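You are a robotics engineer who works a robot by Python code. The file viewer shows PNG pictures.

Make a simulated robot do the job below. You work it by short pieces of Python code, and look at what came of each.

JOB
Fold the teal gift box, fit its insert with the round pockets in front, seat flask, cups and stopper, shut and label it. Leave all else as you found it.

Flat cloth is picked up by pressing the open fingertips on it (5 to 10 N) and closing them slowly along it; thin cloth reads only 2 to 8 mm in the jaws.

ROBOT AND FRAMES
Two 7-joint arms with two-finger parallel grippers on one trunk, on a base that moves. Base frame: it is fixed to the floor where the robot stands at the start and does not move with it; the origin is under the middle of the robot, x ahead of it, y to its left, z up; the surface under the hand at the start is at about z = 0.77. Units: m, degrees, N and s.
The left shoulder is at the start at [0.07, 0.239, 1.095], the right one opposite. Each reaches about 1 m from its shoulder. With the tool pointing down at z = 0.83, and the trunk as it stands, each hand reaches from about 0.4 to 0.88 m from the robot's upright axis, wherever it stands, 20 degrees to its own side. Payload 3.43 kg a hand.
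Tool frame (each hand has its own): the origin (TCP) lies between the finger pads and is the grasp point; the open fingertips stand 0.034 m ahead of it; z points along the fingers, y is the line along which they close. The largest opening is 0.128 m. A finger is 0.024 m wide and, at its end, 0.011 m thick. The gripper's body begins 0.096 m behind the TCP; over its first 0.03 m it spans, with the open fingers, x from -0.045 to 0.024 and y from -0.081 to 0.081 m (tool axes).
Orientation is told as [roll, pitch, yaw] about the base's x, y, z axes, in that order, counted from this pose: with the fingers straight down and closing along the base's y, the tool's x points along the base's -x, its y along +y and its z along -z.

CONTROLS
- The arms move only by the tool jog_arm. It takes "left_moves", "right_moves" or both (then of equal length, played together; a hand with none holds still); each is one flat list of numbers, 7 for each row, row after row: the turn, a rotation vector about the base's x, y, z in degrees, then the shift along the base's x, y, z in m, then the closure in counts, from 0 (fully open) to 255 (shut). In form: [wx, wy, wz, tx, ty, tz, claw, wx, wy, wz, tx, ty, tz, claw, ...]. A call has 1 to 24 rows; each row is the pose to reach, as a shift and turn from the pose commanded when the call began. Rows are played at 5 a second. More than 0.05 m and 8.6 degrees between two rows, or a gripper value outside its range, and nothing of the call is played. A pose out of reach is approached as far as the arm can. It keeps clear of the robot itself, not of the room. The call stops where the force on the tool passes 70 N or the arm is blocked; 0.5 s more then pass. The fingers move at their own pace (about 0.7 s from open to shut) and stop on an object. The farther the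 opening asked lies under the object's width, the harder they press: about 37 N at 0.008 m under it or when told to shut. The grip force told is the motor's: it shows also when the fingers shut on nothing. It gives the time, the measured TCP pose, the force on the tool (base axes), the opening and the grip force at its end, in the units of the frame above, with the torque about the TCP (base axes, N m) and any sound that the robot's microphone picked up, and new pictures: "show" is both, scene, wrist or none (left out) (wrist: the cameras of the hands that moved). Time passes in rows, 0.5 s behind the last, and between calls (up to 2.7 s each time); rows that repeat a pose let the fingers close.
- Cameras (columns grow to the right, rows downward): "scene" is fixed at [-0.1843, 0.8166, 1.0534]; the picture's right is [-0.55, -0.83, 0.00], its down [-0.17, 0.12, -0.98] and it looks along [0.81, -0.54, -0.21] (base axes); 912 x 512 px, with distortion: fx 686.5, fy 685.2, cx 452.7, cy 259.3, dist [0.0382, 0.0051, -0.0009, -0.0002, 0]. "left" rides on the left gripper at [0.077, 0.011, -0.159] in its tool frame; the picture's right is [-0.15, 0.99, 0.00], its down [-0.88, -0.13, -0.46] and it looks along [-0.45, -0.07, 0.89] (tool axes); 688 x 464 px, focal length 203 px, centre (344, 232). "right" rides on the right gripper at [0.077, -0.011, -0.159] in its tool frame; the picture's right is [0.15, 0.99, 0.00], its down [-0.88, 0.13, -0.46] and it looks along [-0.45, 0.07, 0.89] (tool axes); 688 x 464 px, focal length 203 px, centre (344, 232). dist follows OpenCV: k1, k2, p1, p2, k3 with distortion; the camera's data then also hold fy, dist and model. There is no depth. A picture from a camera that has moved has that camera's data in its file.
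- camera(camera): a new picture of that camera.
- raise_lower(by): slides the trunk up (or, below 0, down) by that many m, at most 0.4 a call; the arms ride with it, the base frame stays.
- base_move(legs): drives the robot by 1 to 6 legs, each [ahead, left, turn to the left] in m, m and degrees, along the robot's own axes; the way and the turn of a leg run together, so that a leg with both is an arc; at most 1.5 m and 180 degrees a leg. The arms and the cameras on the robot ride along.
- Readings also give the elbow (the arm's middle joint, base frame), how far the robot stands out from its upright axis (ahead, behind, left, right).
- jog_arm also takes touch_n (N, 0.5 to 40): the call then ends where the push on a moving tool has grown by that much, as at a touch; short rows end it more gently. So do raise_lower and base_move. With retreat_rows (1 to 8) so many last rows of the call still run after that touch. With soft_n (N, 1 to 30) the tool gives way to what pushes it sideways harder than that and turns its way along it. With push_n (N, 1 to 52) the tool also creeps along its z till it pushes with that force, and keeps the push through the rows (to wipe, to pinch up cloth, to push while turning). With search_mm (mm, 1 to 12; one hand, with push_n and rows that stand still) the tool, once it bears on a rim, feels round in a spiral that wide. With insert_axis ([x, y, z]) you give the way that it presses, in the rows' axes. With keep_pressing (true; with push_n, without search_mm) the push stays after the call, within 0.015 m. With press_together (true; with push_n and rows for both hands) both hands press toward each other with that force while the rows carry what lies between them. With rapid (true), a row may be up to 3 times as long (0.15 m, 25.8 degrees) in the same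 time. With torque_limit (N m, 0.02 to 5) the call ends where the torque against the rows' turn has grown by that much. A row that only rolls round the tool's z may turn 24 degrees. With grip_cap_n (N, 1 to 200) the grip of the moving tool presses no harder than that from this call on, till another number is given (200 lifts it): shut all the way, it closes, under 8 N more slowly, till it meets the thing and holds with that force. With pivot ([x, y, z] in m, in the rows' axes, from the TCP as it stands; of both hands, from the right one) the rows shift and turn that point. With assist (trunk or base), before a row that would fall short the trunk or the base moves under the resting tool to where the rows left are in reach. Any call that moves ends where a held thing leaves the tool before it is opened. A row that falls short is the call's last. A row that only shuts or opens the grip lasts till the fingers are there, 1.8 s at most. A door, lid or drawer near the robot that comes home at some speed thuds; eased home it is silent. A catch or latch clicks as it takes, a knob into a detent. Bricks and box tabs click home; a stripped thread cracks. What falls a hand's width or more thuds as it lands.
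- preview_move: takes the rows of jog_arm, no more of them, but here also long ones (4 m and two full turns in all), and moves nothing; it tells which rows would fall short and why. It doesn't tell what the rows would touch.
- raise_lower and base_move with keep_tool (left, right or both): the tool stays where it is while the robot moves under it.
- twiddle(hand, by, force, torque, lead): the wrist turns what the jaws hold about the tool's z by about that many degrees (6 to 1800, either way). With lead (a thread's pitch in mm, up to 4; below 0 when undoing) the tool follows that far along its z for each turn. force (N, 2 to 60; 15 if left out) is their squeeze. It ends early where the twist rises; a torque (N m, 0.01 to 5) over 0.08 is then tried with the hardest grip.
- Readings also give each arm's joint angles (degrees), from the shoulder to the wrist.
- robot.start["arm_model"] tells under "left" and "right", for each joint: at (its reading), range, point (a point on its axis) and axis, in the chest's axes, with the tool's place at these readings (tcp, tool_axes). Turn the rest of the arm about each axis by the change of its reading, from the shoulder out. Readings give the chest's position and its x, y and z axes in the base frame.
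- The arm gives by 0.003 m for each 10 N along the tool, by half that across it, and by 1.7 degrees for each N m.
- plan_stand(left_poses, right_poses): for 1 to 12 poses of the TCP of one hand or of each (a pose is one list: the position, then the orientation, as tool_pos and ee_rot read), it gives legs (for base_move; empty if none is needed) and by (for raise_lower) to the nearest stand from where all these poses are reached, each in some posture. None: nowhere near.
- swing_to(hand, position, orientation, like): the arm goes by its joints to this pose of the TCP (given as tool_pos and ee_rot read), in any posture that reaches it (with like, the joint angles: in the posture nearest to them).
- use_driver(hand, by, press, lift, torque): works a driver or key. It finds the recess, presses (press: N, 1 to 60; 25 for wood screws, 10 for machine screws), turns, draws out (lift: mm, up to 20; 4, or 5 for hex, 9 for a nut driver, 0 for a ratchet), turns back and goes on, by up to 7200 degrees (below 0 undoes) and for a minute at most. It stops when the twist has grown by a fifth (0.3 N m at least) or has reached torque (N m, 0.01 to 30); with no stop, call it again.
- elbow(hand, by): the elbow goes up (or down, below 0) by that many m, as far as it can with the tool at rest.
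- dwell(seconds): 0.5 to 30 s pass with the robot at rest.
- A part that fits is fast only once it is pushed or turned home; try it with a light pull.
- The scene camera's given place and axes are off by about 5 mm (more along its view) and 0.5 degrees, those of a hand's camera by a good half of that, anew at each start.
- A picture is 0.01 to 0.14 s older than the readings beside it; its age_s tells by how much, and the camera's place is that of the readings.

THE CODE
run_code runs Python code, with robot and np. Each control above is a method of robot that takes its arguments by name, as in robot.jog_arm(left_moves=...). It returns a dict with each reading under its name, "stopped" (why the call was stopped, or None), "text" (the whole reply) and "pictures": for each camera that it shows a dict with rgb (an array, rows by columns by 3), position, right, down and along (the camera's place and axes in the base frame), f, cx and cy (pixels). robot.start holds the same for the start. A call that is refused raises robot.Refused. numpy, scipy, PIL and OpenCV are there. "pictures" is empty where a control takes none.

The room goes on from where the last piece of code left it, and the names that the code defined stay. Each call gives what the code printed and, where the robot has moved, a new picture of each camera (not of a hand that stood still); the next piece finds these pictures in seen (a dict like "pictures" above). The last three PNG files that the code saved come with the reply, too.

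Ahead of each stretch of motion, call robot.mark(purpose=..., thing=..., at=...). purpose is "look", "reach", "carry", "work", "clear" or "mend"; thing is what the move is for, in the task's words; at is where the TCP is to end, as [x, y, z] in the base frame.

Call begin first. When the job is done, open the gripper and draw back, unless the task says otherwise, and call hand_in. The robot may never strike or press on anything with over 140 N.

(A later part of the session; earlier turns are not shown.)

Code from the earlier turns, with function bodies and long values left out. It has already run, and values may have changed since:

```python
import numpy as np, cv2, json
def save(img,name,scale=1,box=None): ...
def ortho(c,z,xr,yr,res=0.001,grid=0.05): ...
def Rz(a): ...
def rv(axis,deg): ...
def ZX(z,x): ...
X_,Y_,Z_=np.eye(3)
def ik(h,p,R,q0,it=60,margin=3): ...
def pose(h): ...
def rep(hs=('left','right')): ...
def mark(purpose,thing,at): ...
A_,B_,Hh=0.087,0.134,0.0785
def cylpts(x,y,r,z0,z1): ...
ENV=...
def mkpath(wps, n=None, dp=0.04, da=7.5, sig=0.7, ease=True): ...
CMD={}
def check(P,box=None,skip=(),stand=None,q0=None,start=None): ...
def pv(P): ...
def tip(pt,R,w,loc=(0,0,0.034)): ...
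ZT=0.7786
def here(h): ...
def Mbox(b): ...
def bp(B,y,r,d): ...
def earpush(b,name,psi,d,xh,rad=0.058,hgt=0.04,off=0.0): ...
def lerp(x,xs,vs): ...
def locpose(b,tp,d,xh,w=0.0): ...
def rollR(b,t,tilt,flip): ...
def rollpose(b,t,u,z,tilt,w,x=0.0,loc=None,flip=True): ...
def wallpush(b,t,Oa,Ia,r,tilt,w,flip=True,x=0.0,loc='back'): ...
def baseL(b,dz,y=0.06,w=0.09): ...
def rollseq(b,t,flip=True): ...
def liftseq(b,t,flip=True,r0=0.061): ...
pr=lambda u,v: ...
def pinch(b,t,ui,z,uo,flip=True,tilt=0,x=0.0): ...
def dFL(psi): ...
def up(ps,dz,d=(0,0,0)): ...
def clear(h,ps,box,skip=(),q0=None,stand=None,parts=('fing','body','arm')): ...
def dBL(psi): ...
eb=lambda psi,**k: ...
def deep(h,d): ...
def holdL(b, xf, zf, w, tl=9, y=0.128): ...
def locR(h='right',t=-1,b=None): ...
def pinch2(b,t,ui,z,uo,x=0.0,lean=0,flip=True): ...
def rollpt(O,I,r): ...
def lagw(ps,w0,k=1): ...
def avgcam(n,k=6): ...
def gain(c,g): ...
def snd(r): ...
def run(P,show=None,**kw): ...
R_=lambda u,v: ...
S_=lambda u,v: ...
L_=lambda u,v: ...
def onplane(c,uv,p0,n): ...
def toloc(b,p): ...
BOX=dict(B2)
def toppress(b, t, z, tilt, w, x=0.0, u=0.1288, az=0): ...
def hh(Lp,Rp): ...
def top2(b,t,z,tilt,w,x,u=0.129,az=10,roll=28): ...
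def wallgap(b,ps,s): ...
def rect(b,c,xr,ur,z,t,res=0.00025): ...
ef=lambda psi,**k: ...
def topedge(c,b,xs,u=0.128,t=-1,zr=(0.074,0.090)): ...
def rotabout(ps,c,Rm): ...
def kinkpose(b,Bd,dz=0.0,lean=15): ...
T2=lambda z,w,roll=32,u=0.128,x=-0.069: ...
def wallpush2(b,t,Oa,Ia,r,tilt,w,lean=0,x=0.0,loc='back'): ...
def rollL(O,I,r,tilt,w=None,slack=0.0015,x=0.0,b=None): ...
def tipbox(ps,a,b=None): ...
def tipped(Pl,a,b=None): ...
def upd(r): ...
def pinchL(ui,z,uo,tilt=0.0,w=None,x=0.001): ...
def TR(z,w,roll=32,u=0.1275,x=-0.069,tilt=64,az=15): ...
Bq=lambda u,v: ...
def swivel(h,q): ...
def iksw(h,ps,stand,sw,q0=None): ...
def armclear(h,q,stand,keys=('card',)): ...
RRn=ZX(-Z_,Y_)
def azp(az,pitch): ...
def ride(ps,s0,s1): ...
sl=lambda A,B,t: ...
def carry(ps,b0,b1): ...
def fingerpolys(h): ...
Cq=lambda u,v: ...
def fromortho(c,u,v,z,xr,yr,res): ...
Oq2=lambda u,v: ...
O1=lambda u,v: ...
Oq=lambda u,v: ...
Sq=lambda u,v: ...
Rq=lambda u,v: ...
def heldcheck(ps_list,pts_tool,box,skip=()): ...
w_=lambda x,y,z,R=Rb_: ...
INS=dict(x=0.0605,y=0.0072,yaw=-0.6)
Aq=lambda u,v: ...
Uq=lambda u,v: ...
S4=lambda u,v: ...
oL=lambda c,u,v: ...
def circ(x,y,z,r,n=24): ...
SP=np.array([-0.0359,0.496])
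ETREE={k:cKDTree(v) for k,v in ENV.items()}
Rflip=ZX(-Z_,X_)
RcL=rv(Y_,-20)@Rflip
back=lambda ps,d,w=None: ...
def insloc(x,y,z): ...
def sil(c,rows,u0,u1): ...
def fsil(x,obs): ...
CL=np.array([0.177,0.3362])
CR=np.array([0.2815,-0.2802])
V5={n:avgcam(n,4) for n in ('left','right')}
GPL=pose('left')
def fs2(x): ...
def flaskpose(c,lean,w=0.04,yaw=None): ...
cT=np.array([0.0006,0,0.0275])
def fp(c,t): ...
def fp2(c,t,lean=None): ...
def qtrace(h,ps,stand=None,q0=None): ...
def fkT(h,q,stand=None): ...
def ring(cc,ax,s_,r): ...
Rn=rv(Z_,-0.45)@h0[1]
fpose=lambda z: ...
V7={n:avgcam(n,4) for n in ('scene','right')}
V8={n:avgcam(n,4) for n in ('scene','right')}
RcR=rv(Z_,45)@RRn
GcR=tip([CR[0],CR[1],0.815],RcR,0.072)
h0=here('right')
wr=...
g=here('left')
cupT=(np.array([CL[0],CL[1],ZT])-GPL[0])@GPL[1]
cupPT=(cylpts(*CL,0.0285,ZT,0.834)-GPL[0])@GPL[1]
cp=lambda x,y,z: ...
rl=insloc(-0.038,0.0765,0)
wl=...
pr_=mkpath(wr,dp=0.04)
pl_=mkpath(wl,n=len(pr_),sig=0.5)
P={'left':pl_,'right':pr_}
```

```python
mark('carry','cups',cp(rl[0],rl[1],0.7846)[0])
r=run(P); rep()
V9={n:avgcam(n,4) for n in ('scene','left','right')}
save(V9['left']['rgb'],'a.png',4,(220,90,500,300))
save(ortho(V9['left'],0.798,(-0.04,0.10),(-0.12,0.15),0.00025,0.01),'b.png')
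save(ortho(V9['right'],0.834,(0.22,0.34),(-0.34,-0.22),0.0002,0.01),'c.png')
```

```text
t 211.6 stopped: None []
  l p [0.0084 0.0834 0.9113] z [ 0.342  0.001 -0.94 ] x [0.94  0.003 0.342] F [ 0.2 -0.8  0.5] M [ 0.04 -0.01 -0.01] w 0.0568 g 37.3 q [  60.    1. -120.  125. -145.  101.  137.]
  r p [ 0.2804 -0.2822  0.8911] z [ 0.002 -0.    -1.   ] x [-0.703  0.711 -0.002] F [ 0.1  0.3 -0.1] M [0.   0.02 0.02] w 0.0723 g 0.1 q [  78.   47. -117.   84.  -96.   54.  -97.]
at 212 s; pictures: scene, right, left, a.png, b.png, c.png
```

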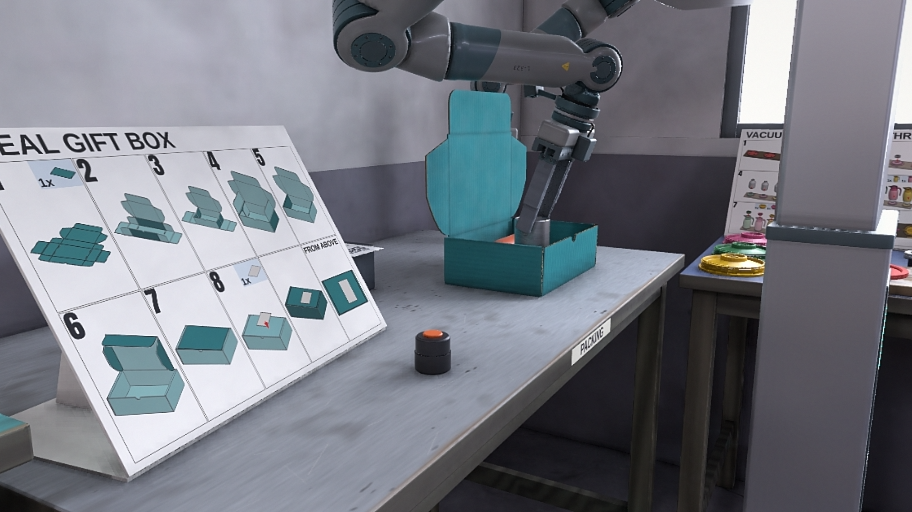

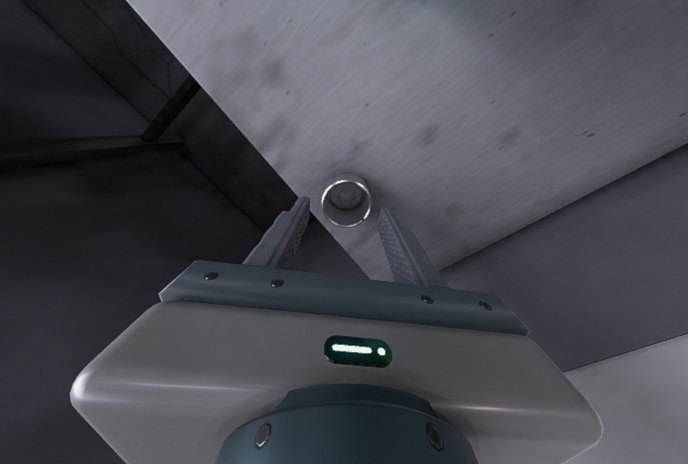

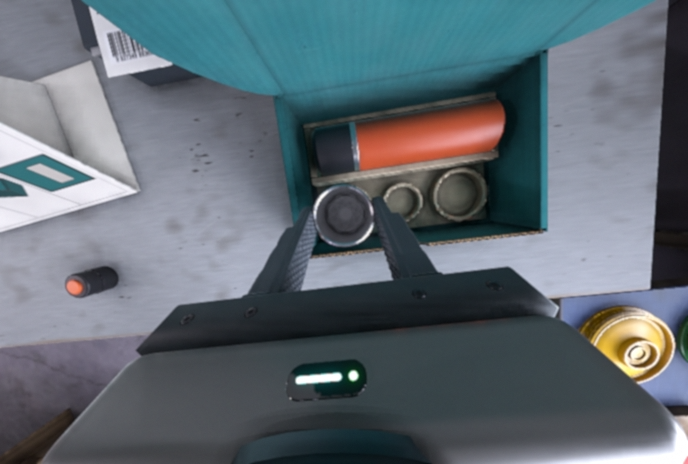

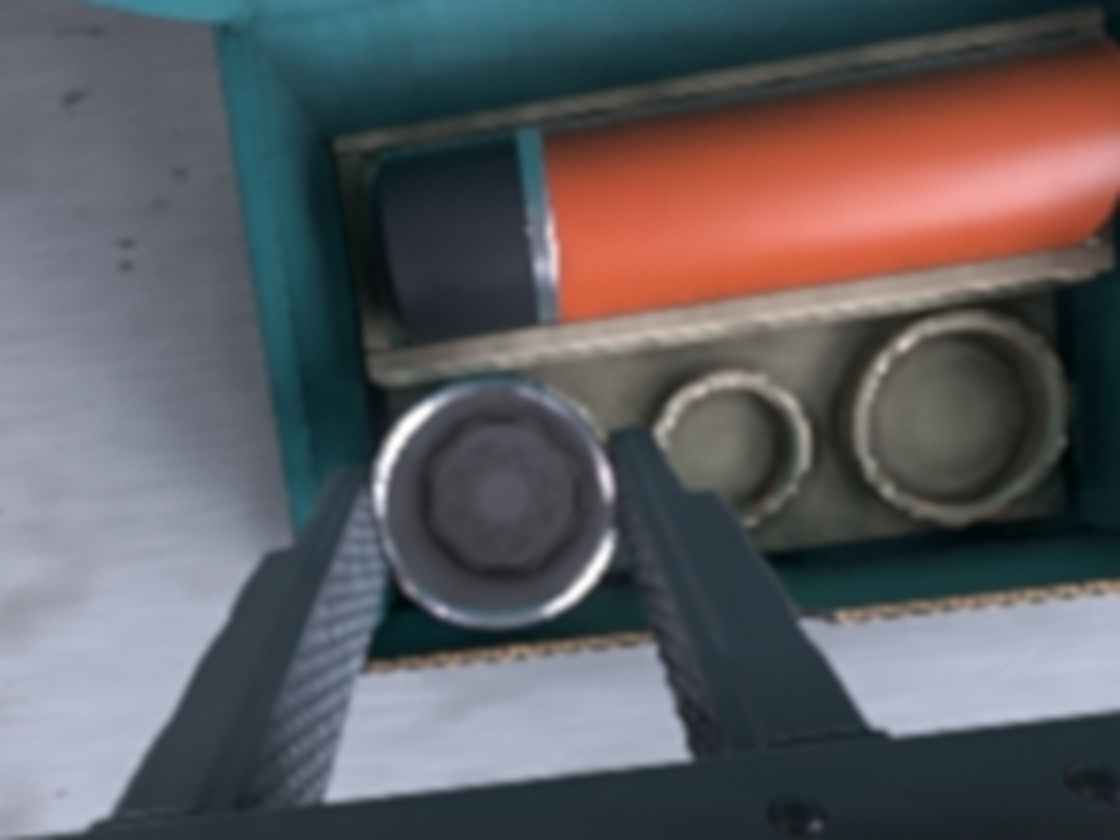

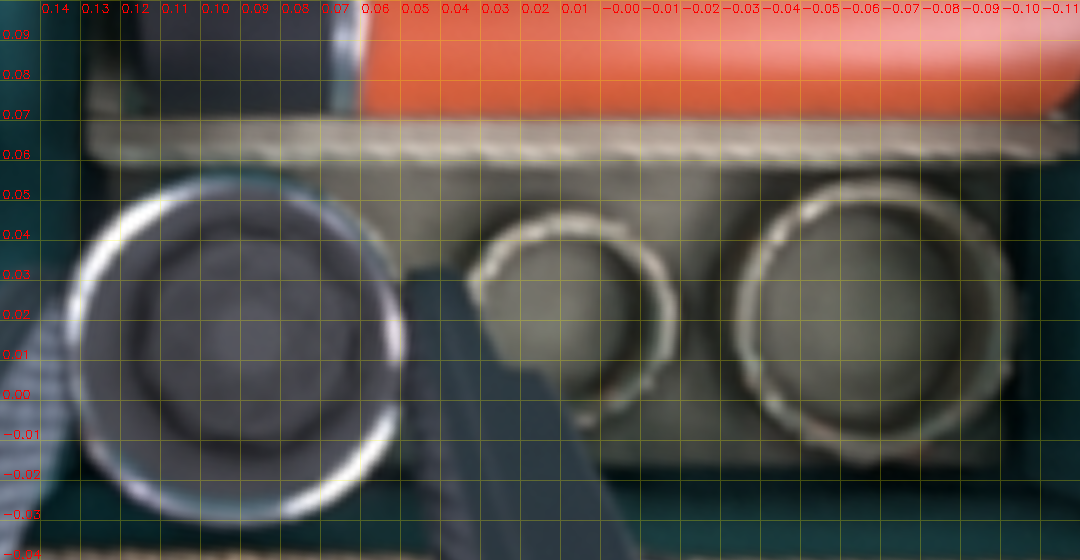

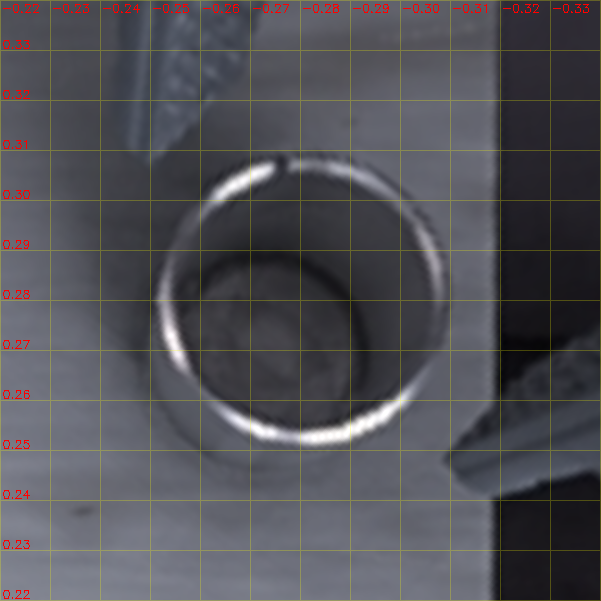

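```python
p,R=pose('left'); cb_=p+R@cupT; print(cb_, V9['left']['position'])
def two(c,cb_): 
    xr=(round(cb_[0],2)-0.04,round(cb_[0],2)+0.04); yr=(round(cb_[1],2)-0.04,round(cb_[1],2)+0.04)
    return np.hstack([ortho(c,cb_[2]+0.055,xr,yr,0.00016,0.01),ortho(c,cb_[2]+0.003,xr,yr,0.00016,0.01)])
cb0=GPL[0]+GPL[1]@cupT; print(cb0)
save(np.vstack([two(V9['left'],cb_)[:500,:1000],two(V5['left'],cb0)[:500,:1000]]),'a.png')
```

```text
[0.0185 0.0834 0.8402] [0.0248 0.0724 1.0835]
[0.177  0.3359 0.7786]
at 212 s; pictures: a.png
```

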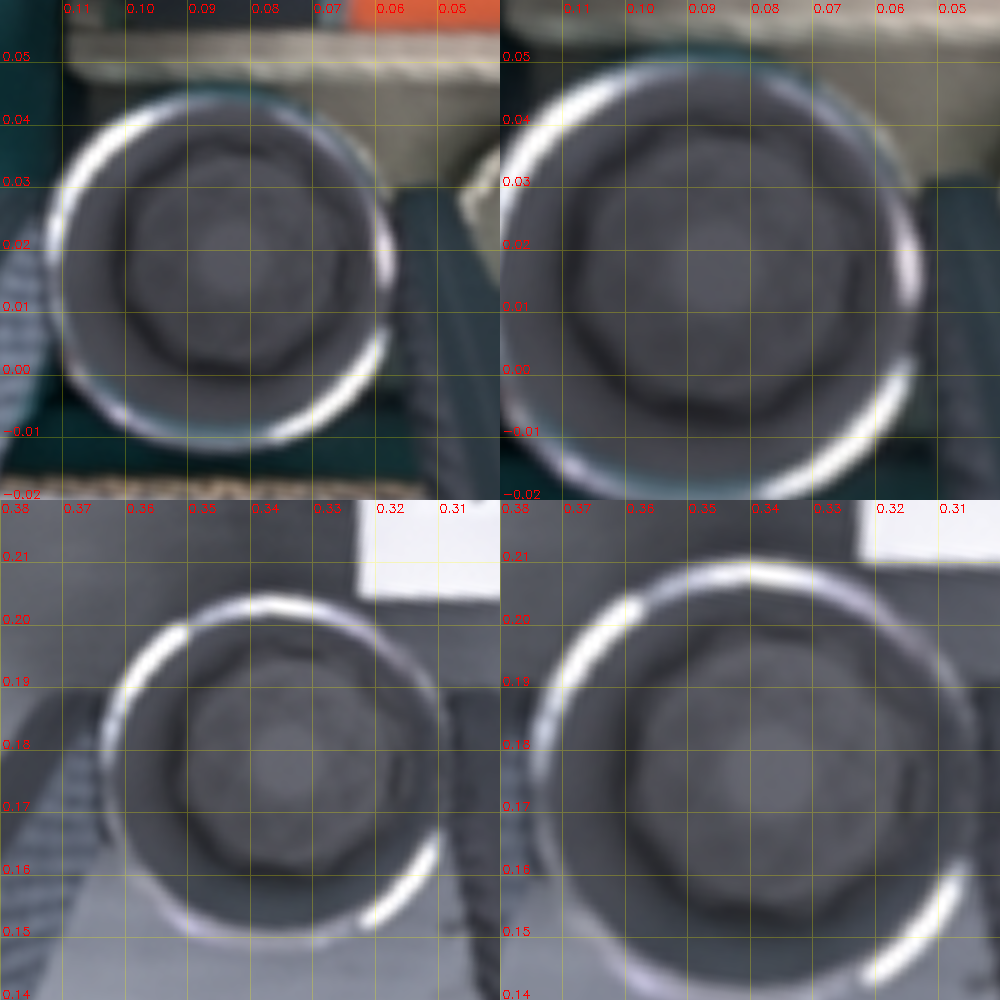

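```python
CMD.clear(); hl=here('left'); hr=here('right')
d=np.array([0.0036,-0.001,0])
CR=np.array([0.280,-0.2803]); GcR=tip([CR[0],CR[1],0.815],RcR,0.070)
pl_=[up(hl,-z,d*f) for z,f in ((0.012,0.6),(0.026,1),(0.04,1),(0.05,1),(0.0565,1))]
pr_=mkpath([hr,GcR],n=4,ease=False)+[GcR]
mark('carry','cups',pl_[-1][0])
r=run({'left':pl_,'right':pr_},touch_n=5); rep()
p,R=pose('left'); print('cup bottom',p+R@cupT)
V10={n:avgcam(n,3) for n in ('left','right')}
save(V10['left']['rgb'],'a.png',4,(220,90,500,300))
```

```text
t 215.1 stopped: None []
  l p [0.0128 0.0836 0.8549] z [ 0.344  0.004 -0.939] x [0.939 0.003 0.344] F [0.1 0.5 0.5] M [ 0.06 -0.06 -0.04] w 0.0568 g 37.2 q [  56.    2. -124.  117. -150.   95.  135.]
  r p [ 0.2786 -0.279   0.8477] z [ 0.001  0.001 -1.   ] x [-0.708  0.706  0.   ] F [-0.9  0.2  0.5] M [-0.02  0.    0.03] w 0.0703 g 0.0 q [  73.   44. -116.   79.  -97.   51.  -99.]
cup bottom [0.023  0.0839 0.7838]
at 215 s; pictures: scene, right, left, a.png
```

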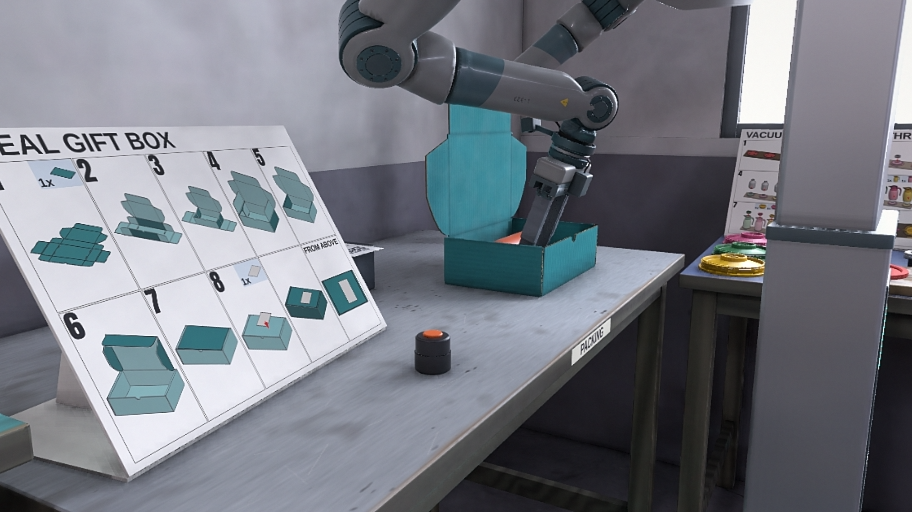

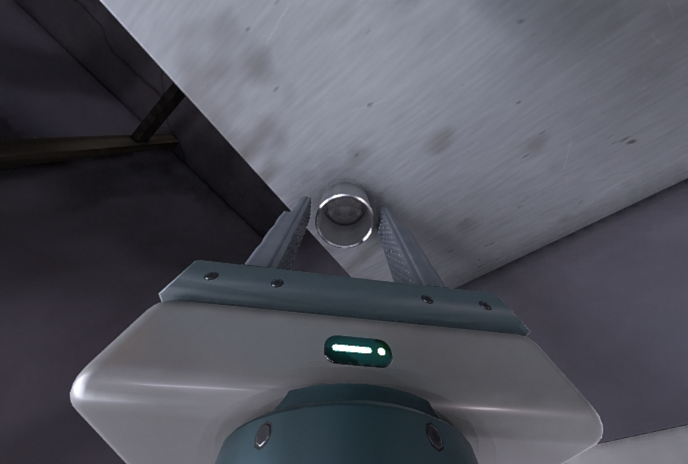

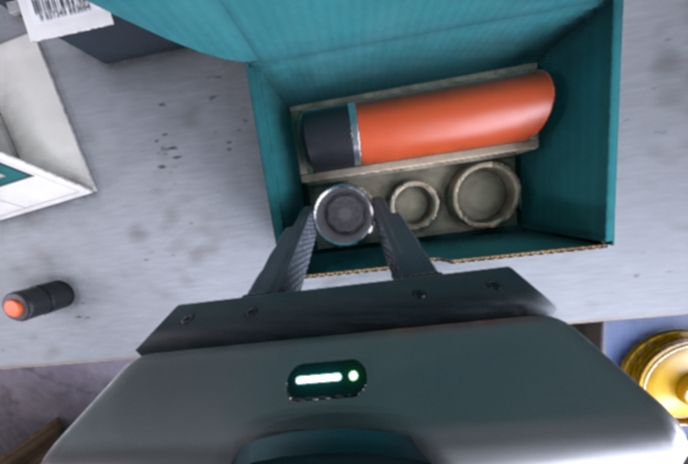

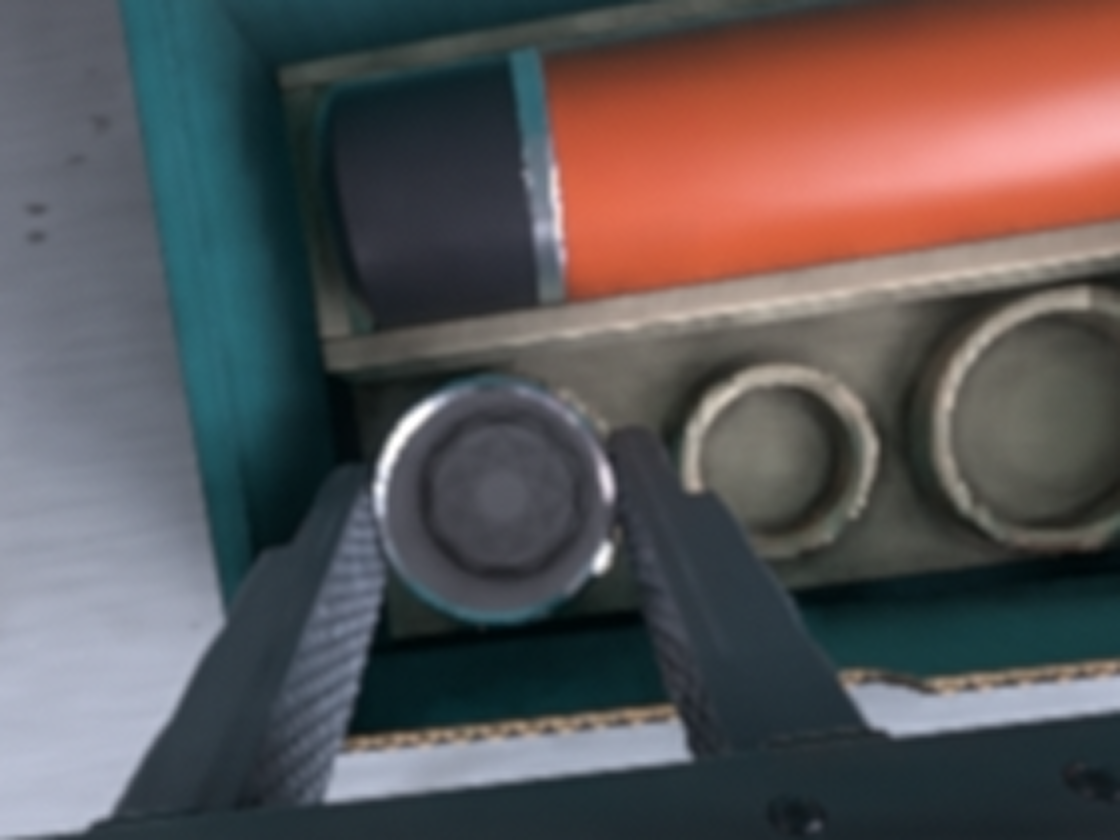

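```python
ENV.pop('cupL',None); ETREE.pop('cupL',None)
hl=here('left'); hr=here('right'); GPR=pose('right')
cupT=(np.array([CR[0],CR[1],ZT])-GPR[0])@GPR[1]; cupT[1]=0; print(cupT)
cupPT=(cylpts(*CR,0.0285,ZT,0.834)-GPR[0])@GPR[1]
cp=lambda x,y,z:(np.array([x,y,z])-RcR@cupT,RcR,0.045)
rrg=insloc(-0.038,-0.0765,0)
g=(hr[0],hr[1],0.045); o=(hl[0],hl[1],0.0625)
wr=[g,cp(0.275,-0.283,0.81),cp(0.20,-0.305,0.855),cp(0.08,-0.28,0.878),cp(0.03,-0.16,0.882),cp(rrg[0],rrg[1]-0.003,0.88),cp(rrg[0],rrg[1],0.835)]
Gs=tip([SP[0],SP[1],0.805],Rflip,0.056)
wl=[o,back(o,0.035),(np.array([0.005,0.09,0.915]),sl(o[1],Rflip,0.3),0.062),(np.array([0.03,0.2,0.915]),sl(o[1],Rflip,0.85),0.06),(np.array([0.02,0.37,0.895]),Rflip,0.056),(np.array([-0.025,0.47,0.885]),Rflip,0.056),up(Gs,0.038)]
pr_=mkpath(wr,dp=0.04,sig=0.6); pl_=mkpath(wl,n=len(pr_),sig=0.5); P={'left':[o]+pl_,'right':[g]+pr_}
check(P,BOX,skip=('cupR',)); heldcheck(pr_,cupPT,BOX,skip=('cupR',)); pv(P)
```

```text
[-0.0019  0.      0.0691]
rows 15 ik {'left': array([0.   , 0.003]), 'right': array([0.   , 0.001])} q {'left': array([  64.,   72., -132.,  135., -152.,   57.,   91.]), 'right': array([  66.,   41., -119.,  133., -135.,   74.,  -35.])}
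  near: l-fing-b_IL 0.006@0, l-fing-b_FL 0.010@0, l-fing-b_OL 0.011@0, r-fing-b_F 0.021@14, l-fing-stop 0.021@14, r-fing-b_IR 0.021@14, l-fing-b_F 0.024@0, r-fing-b_FR 0.026@14, r-fing-b_OR 0.027@14, r-body-b_tuck 0.030@10
  held: b_IR 0.015@11, b_OR 0.018@11, b_FR 0.020@11, b_F 0.022@13, b_BR 0.040@10
every row is in reach
at 215 s; pictures: scene
```

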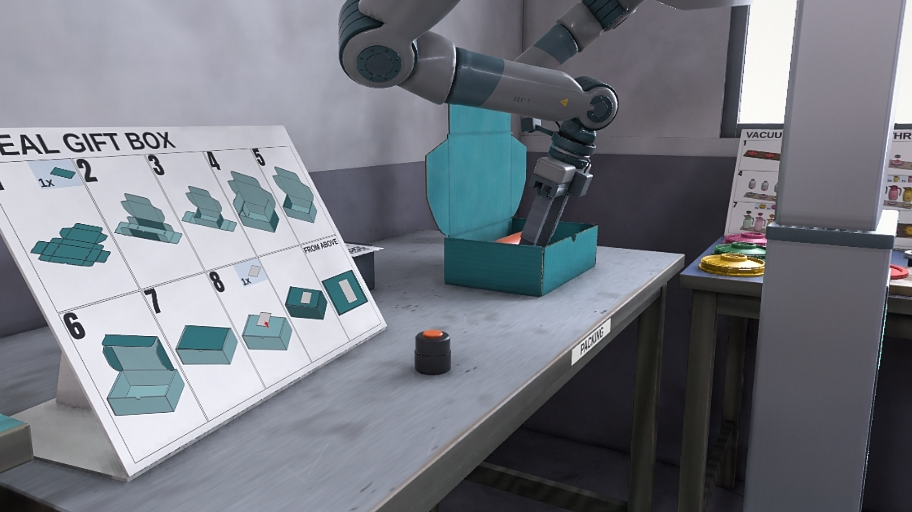

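```python
mark('carry','cups',cp(rrg[0],rrg[1],0.7846)[0])
r=run(P); rep()
V11={n:avgcam(n,4) for n in ('scene','left','right')}
p,R=pose('right'); cb_=p+R@cupT; print(cb_)
save(V11['right']['rgb'],'a.png',4,(200,70,480,300))
save(np.hstack([ortho(V11['right'],0.798,(-0.04,0.10),(-0.12,0.13),0.00025,0.01)]),'b.png')
save(np.hstack([two(V11['right'],cb_)[:500,:1000],ortho(V11['left'],0.8225,(-0.08,0.0),(0.455,0.535),0.00016,0.01)[:500]]),'c.png')
```

```text
t 219.8 stopped: None []
  l p [-0.0359  0.4986  0.8779] z [ 0.003 -0.003 -1.   ] x [ 1.    -0.001  0.003] F [ 0.3  0.8 -0.5] M [ 0.03 -0.04 -0.01] w 0.0568 g 0.0 q [  54.   75. -120.  136. -151.   59.   86.]
  r p [ 0.0204 -0.0658  0.9024] z [-0.001  0.001 -1.   ] x [-0.708  0.706  0.002] F [-0.6 -0.  -0.8] M [-0.   -0.01  0.01] w 0.0564 g 36.9 q [  67.   41. -119.  133. -135.   74.  -35.]
[ 0.0216 -0.067   0.8333]
at 220 s; pictures: scene, right, left, a.png, b.png, c.png
```

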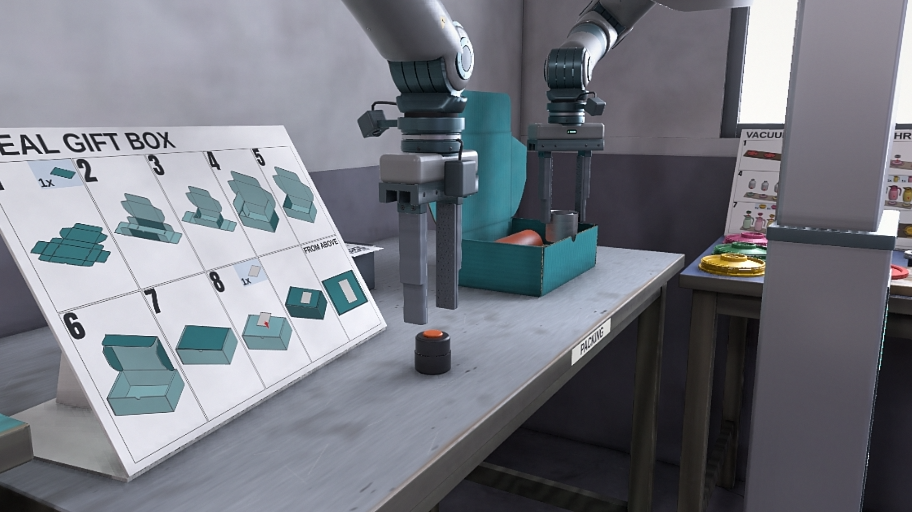

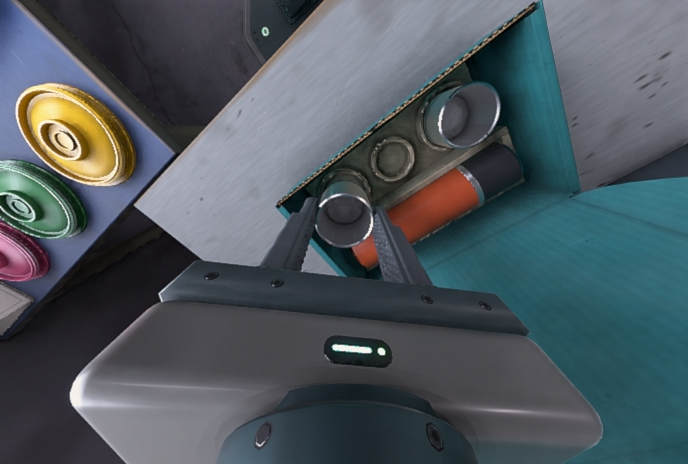

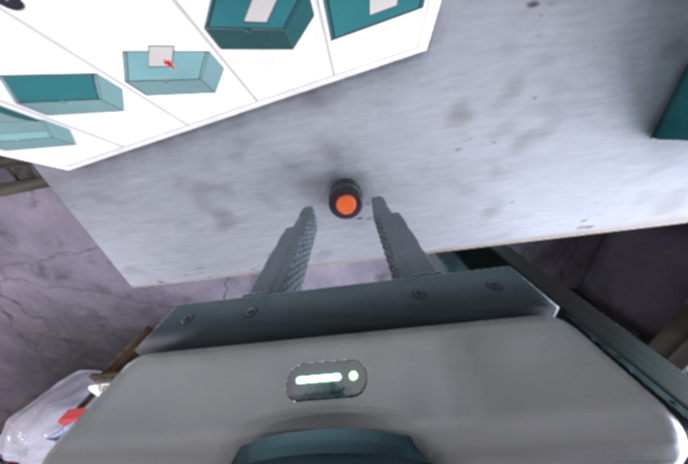

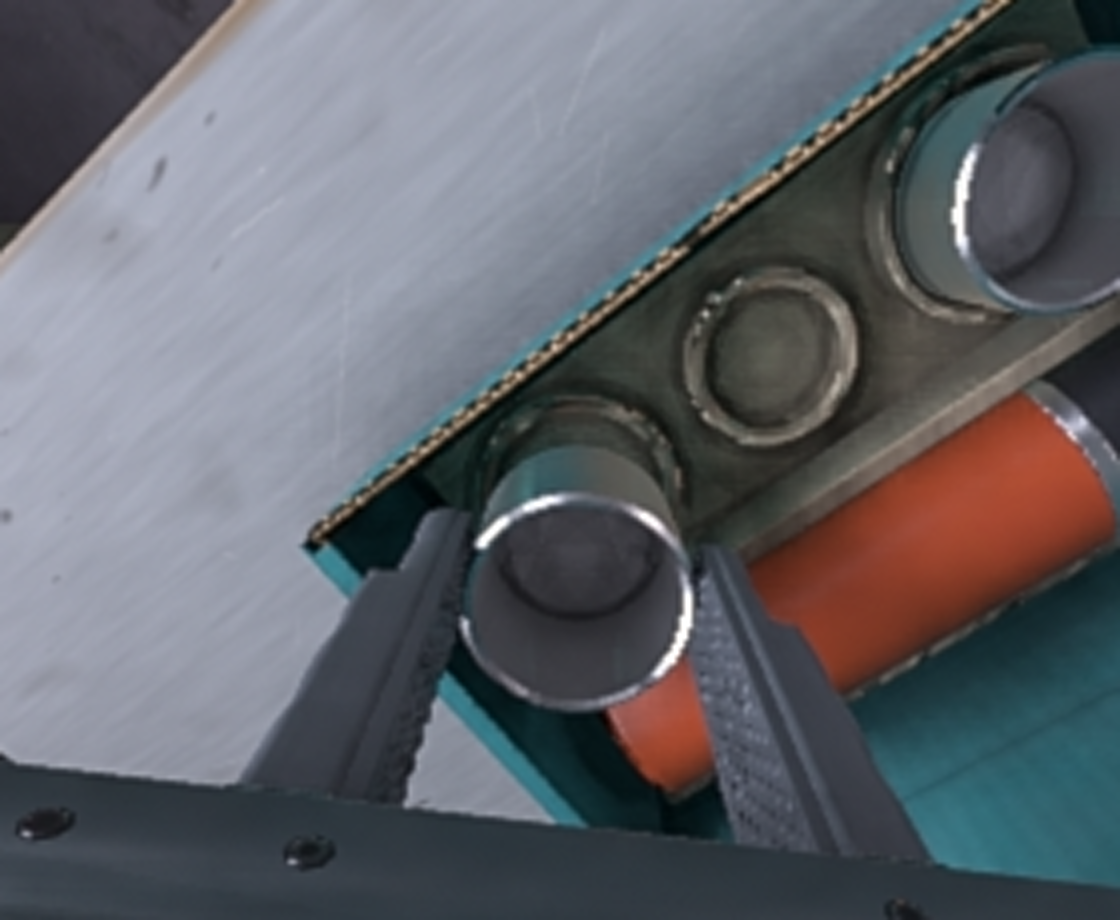

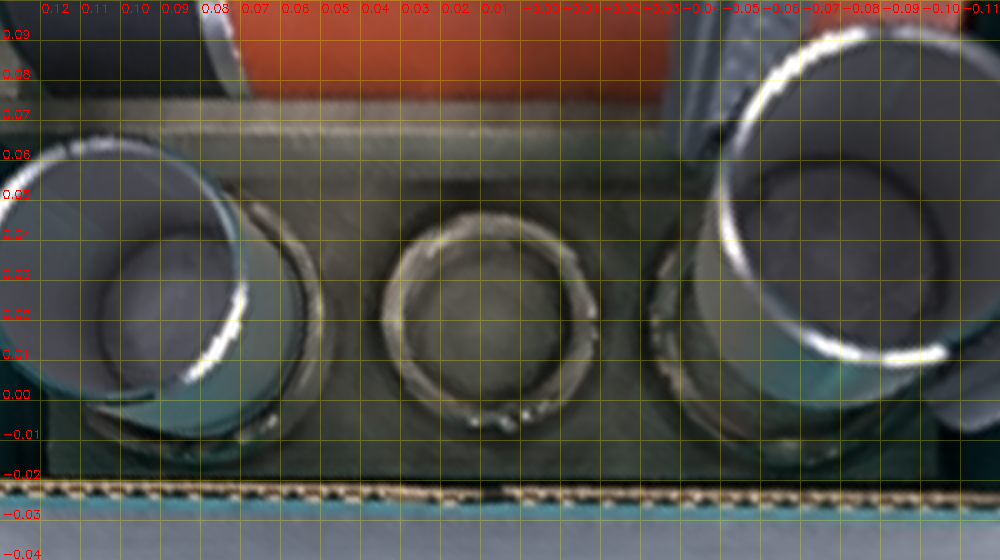

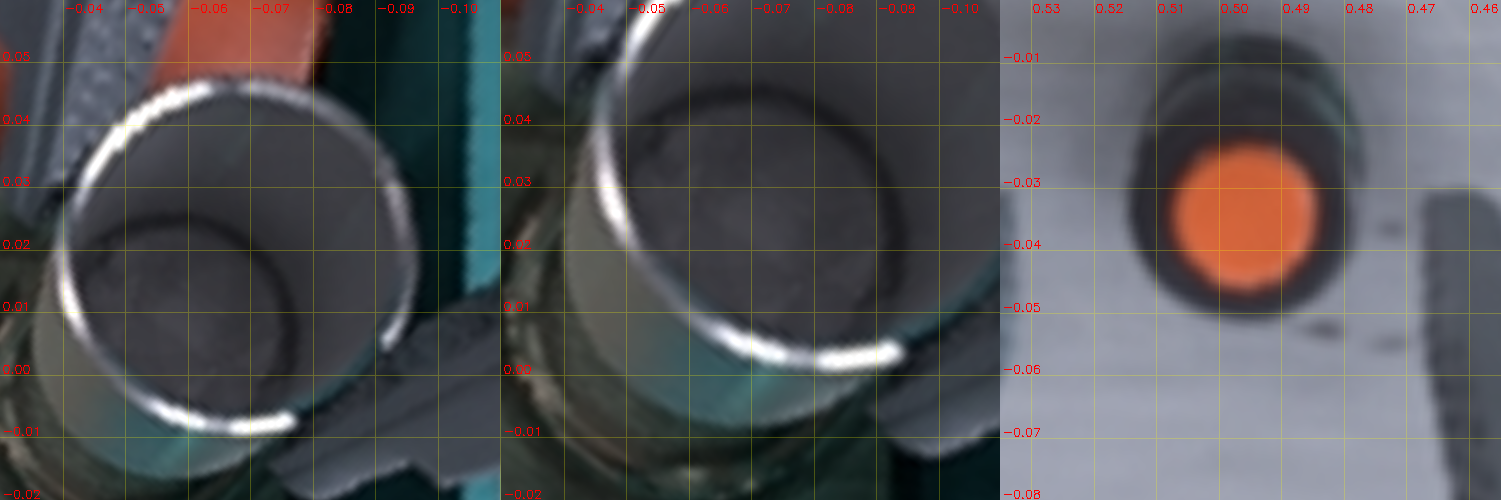

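```python
CMD.clear(); hl=here('left'); hr=here('right')
d=np.array([-0.0006,0,0])
SP=np.array([-0.0345,0.496]); Gs=tip([SP[0],SP[1],0.805],Rflip,0.052)
pr_=[up(hr,-z,d*f) for z,f in ((0.012,0.6),(0.026,1),(0.038,1),(0.0485,1))]
pl_=mkpath([hl,Gs],n=4,ease=False)
mark('carry','cups',pr_[-1][0])
r=run({'left':pl_,'right':pr_},touch_n=5); rep()
p,R=pose('right'); print('cup bottom',p+R@cupT)
V12={n:avgcam(n,3) for n in ('left','right')}
save(V12['right']['rgb'],'a.png',4,(200,50,500,300)); save(V12['left']['rgb'],'b.png',5,(280,150,420,270))
```

```text
t 222.4 stopped: None []
  l p [-0.0352  0.4938  0.8399] z [-0.007  0.002 -1.   ] x [ 1.    -0.001 -0.007] F [-0.3  0.1  0.6] M [0.   0.   0.01] w 0.0521 g 0.1 q [  50.   70. -119.  130. -153.   57.   88.]
  r p [ 0.0186 -0.0673  0.8549] z [ 0.  0. -1.] x [-0.708  0.706  0.   ] F [-0.4 -0.3  3.4] M [ 0.01 -0.02 -0.03] w 0.0564 g 36.8 q [  62.   40. -120.  127. -139.   70.  -36.]
cup bottom [ 0.0199 -0.0687  0.7858]
at 222 s; pictures: scene, right, left, a.png, b.png
```

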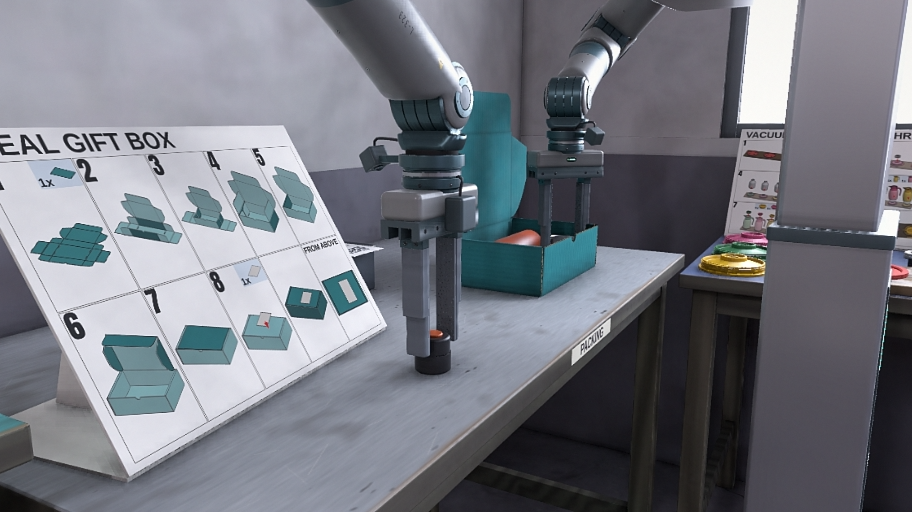

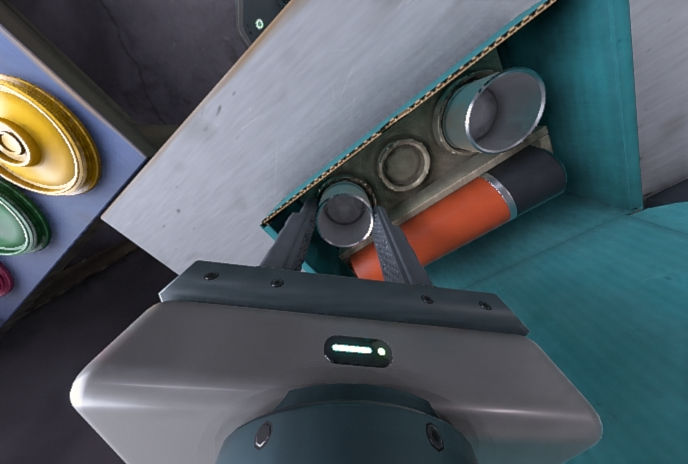

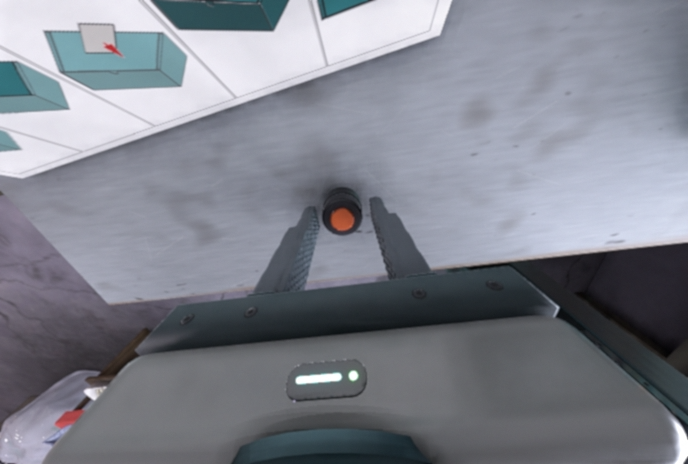

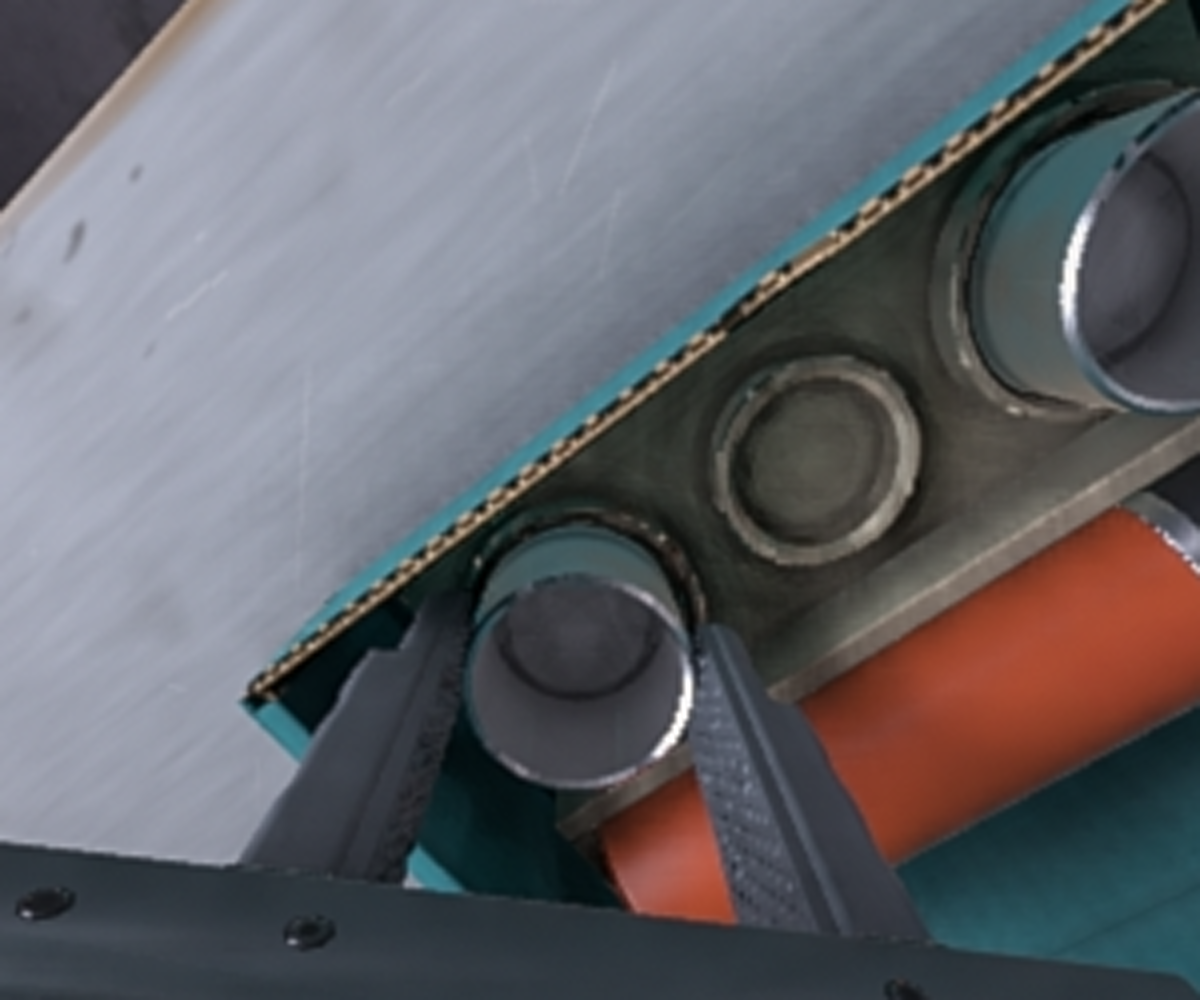

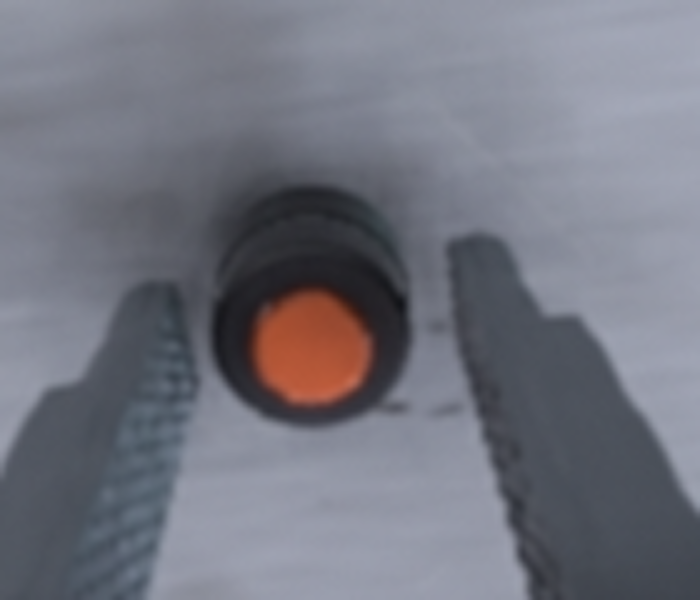

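```python
ENV.pop('cupR',None); ETREE.pop('cupR',None)
def lidframe(b):
    Rb,tb=Mbox(b); Bd=np.radians(b['B']); H=np.array([A_+Hh*np.cos(Bd),0,Hh*np.sin(Bd)]); th=np.radians(b['B']-90+b['lid'])
    return tb+Rb@H,Rb@np.array([-np.sin(th),0,np.cos(th)]),Rb@Y_,Rb@np.array([-np.cos(th),0,-np.sin(th)])
def flappose(b,t,phi,w,s_=0.092,d_=0.057,gam=35):
    H,S,Y,M=lidframe(b); ph=np.radians(phi); g=np.radians(gam); D=t*Y*np.cos(ph)+M*np.sin(ph)
    return tip(H+s_*S+t*0.123*Y+d_*D,ZX(-(np.cos(g)*S+np.sin(g)*D),np.sin(g)*S-np.cos(g)*D),w)
def lidseq(b,t,n1=12,n2=6,th1=10,th2=46,phi=93):
    o=[];bs=[]
    for u in np.linspace(0,1,n1+1)[1:]:
        bb={**b,'lid':b['lid']+(th1-b['lid'])*u,'DL':phi*u,'DR':phi*u}; o.append(flappose(bb,t,phi*u,0)); bs.append(bb)
    for u in np.linspace(0,1,n2+1)[1:]:
        bb={**b,'lid':th1+(th2-th1)*u,'DL':phi,'DR':phi}; o.append(flappose(bb,t,phi,0)); bs.append(bb)
    return o,bs
BOX.update(DR=0,DL=0)
def simq(h,ps,stand,q0,pr=False):
    Cc=np.array([stand[0],stand[1],stand[3]]); Rc=Rz(np.radians(stand[2])); q=np.array(q0,float); Q=[];e=0
    for p,R,w in ps:
        q,ep,ea=ik(h,Rc.T@(p-Cc),Rc.T@R,q,it=25); Q.append(q); e=max(e,ep+ea*0.002)
    Q=np.array(Q); return Q,e
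for stand in [(-0.55,0.10,0,1.41),(-0.58,0.10,0,1.30),(-0.58,0.08,0,1.2),(-0.58,0.08,-4,1.1)]:
    print(stand)
    for h,t in (('left',1),('right',-1)):
        g=flappose(BOX,t,0,0.025); q0,e0=iksw(h,g,stand,0,np.array([80,30,-90,70,-90,70,0.]))
        Q,e=simq(h,lidseq(BOX,t)[0],stand,q0); print('  ',h,'e%.3f %.3f'%(e0,e),q0.round(0),Q[11].round(0),Q[-1].round(0),'maxstep',np.abs(np.diff(Q,axis=0)).max().round(0),'sw',swivel(h,Q[-1])[0].round(0))
```

```text
(-0.55, 0.1, 0, 1.41)
   left e0.000 0.062 [ 69.  28. -90.  64. -68.  57. -68.] [  83.    9. -130.  107. -155.   76.  129.] [  69.   -9. -144.   91. -161.  105.  151.] maxstep 34.0 sw 30.0
   right e0.000 0.099 [ 66.  41. -83.  58. -64.  67. -84.] [  92.   25. -144.  116. -161.   66.  133.] [  72.    7. -144.  101. -161.  107.  153.] maxstep 49.0 sw 35.0
(-0.58, 0.1, 0, 1.3)
   left e0.000 0.039 [ 79.  28. -90.  64. -65.  64. -64.] [  71.   21.  -94.  112. -155.   91.   96.] [  82.   -8. -144.  105. -161.  108.  152.] maxstep 24.0 sw 38.0
   right e0.000 0.084 [ 77.  41. -86.  58. -61.  73. -80.] [  65.   45.  -87.  122. -157.   81.   86.] [  85.   10. -144.  115. -161.  109.  152.] maxstep 45.0 sw 40.0
(-0.58, 0.08, 0, 1.2)
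   left e0.000 0.023 [ 87.  31. -90.  68. -61.  69. -60.] [  87.   23.  -99.  118. -141.   90.  101.] [  94.   -4. -144.  120. -161.  111.  154.] maxstep 23.0 sw 45.0
   right e0.000 0.062 [ 87.  42. -89.  64. -58.  76. -72.] [  85.   43.  -96.  126. -143.   84.   92.] [  96.   10. -144.  128. -161.  111.  152.] maxstep 42.0 sw 43.0
(-0.58, 0.08, -4, 1.1)
   left e0.000 0.001 [ 96.  38. -91.  72. -57.  74. -55.] [ 106.   27. -104.  122. -125.   86.  106.] [ 106.    2. -144.  132. -161.  112.  156.] maxstep 19.0 sw 50.0
   right e0.000 0.040 [ 96.  35. -91.  58. -54.  84. -70.] [ 106.   37. -105.  124. -127.   77.   94.] [ 109.    9. -144.  135. -161.  105.  151.] maxstep 34.0 sw 49.0
at 222 s; pictures: none, as the robot has not moved
```

```python
def lidseq(b,t,n1=12,n2=5,th1=10,th2=40,phi=93,**k):
    o=[];bs=[]
    for u in np.linspace(0,1,n1+1)[1:]:
        bb={**b,'lid':b['lid']+(th1-b['lid'])*u,'DL':phi*u,'DR':phi*u}; o.append(flappose(bb,t,phi*u,0,**k)); bs.append(bb)
    for u in np.linspace(0,1,n2+1)[1:]:
        bb={**b,'lid':th1+(th2-th1)*u,'DL':phi,'DR':phi}; o.append(flappose(bb,t,phi,0,**k)); bs.append(bb)
    return o,bs
HOLD=dict(s_=0.08,d_=0.059,gam=22); FREE=dict(s_=0.10,d_=0.056,gam=3)
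import itertools,time
t0=time.time()
for stand in [(x,y,hd,z) for x in (-0.58,-0.63) for y,hd in ((0.07,0),(0.15,-6)) for z in (1.3,1.15,1.05)]:
    o=[]
    for h,t in (('left',1),('right',-1)):
      for nm,k in (('H',HOLD),('F',FREE)):
        g=flappose(BOX,t,0,0.025,**k); q0,e0=iksw(h,g,stand,0,np.array([80,30,-90,70,-90,70,0.]))
        Q,e=simq(h,lidseq(BOX,t,**k)[0],stand,q0); o.append('%s%s d%.2f e%.3f q5 %d q6 %d q7 %d'%(h[0],nm,swivel(h,q0)[1],max(e,e0),Q[:,4].min(),Q[:,5].max(),Q[:,6].max()))
    print(stand,' | '.join(o))
print(time.time()-t0)
```

```text
(-0.58, 0.07, 0, 1.3) lH d0.68 e0.012 q5 -161 q6 88 q7 148 | lF d0.68 e0.000 q5 -155 q6 85 q7 104 | rH d0.68 e0.040 q5 -161 q6 86 q7 143 | rF d0.67 e0.000 q5 -159 q6 82 q7 95
(-0.58, 0.07, 0, 1.15) lH d0.67 e0.000 q5 -159 q6 94 q7 128 | lF d0.68 e0.000 q5 -135 q6 92 q7 108 | rH d0.67 e0.012 q5 -161 q6 88 q7 141 | rF d0.67 e0.000 q5 -139 q6 92 q7 98
(-0.58, 0.07, 0, 1.05) lH d0.69 e0.000 q5 -146 q6 92 q7 125 | lF d0.70 e0.000 q5 -120 q6 99 q7 107 | rH d0.69 e0.000 q5 -155 q6 89 q7 113 | rF d0.69 e0.000 q5 -123 q6 99 q7 98
(-0.58, 0.15, -6, 1.3) lH d0.66 e0.000 q5 -159 q6 92 q7 148 | lF d0.68 e0.000 q5 -152 q6 90 q7 112 | rH d0.72 e0.054 q5 -161 q6 76 q7 136 | rF d0.70 e0.000 q5 -158 q6 83 q7 86
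(-0.58, 0.15, -6, 1.15) lH d0.65 e0.000 q5 -154 q6 101 q7 128 | lF d0.68 e0.000 q5 -132 q6 92 q7 115 | rH d0.71 e0.026 q5 -161 q6 81 q7 101 | rF d0.70 e0.000 q5 -138 q6 93 q7 87
(-0.58, 0.15, -6, 1.05) lH d0.67 e0.000 q5 -139 q6 95 q7 132 | lF d0.69 e0.000 q5 -117 q6 98 q7 114 | rH d0.73 e0.000 q5 -157 q6 89 q7 102 | rF d0.72 e0.000 q5 -123 q6 100 q7 85
(-0.63, 0.07, 0, 1.3) lH d0.73 e0.011 q5 -161 q6 80 q7 145 | lF d0.73 e0.000 q5 -153 q6 82 q7 101 | rH d0.73 e0.035 q5 -161 q6 77 q7 140 | rF d0.72 e0.000 q5 -156 q6 82 q7 92
(-0.63, 0.07, 0, 1.15) lH d0.72 e0.000 q5 -159 q6 86 q7 123 | lF d0.73 e0.000 q5 -135 q6 93 q7 101 | rH d0.72 e0.009 q5 -161 q6 80 q7 138 | rF d0.72 e0.000 q5 -137 q6 93 q7 93
(-0.63, 0.07, 0, 1.05) lH d0.74 e0.000 q5 -147 q6 84 q7 120 | lF d0.75 e0.000 q5 -121 q6 100 q7 99 | rH d0.73 e0.000 q5 -154 q6 87 q7 109 | rF d0.74 e0.000 q5 -123 q6 100 q7 91
(-0.63, 0.15, -6, 1.3) lH d0.71 e0.000 q5 -160 q6 85 q7 144 | lF d0.72 e0.000 q5 -150 q6 83 q7 108 | rH d0.77 e0.277 q5 -161 q6 86 q7 125 | rF d0.75 e0.000 q5 -154 q6 83 q7 83
(-0.63, 0.15, -6, 1.15) lH d0.70 e0.000 q5 -155 q6 93 q7 124 | lF d0.72 e0.000 q5 -132 q6 92 q7 108 | rH d0.76 e0.021 q5 -161 q6 85 q7 101 | rF d0.75 e0.000 q5 -136 q6 94 q7 82
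(-0.63, 0.15, -6, 1.05) lH d0.72 e0.000 q5 -141 q6 88 q7 126 | lF d0.74 e0.000 q5 -119 q6 100 q7 106 | rH d0.77 e0.306 q5 -147 q6 105 q7 6 | rF d0.77 e0.000 q5 -123 q6 102 q7 79
11.031461954116821
at 222 s; pictures: none, as the robot has not moved
```

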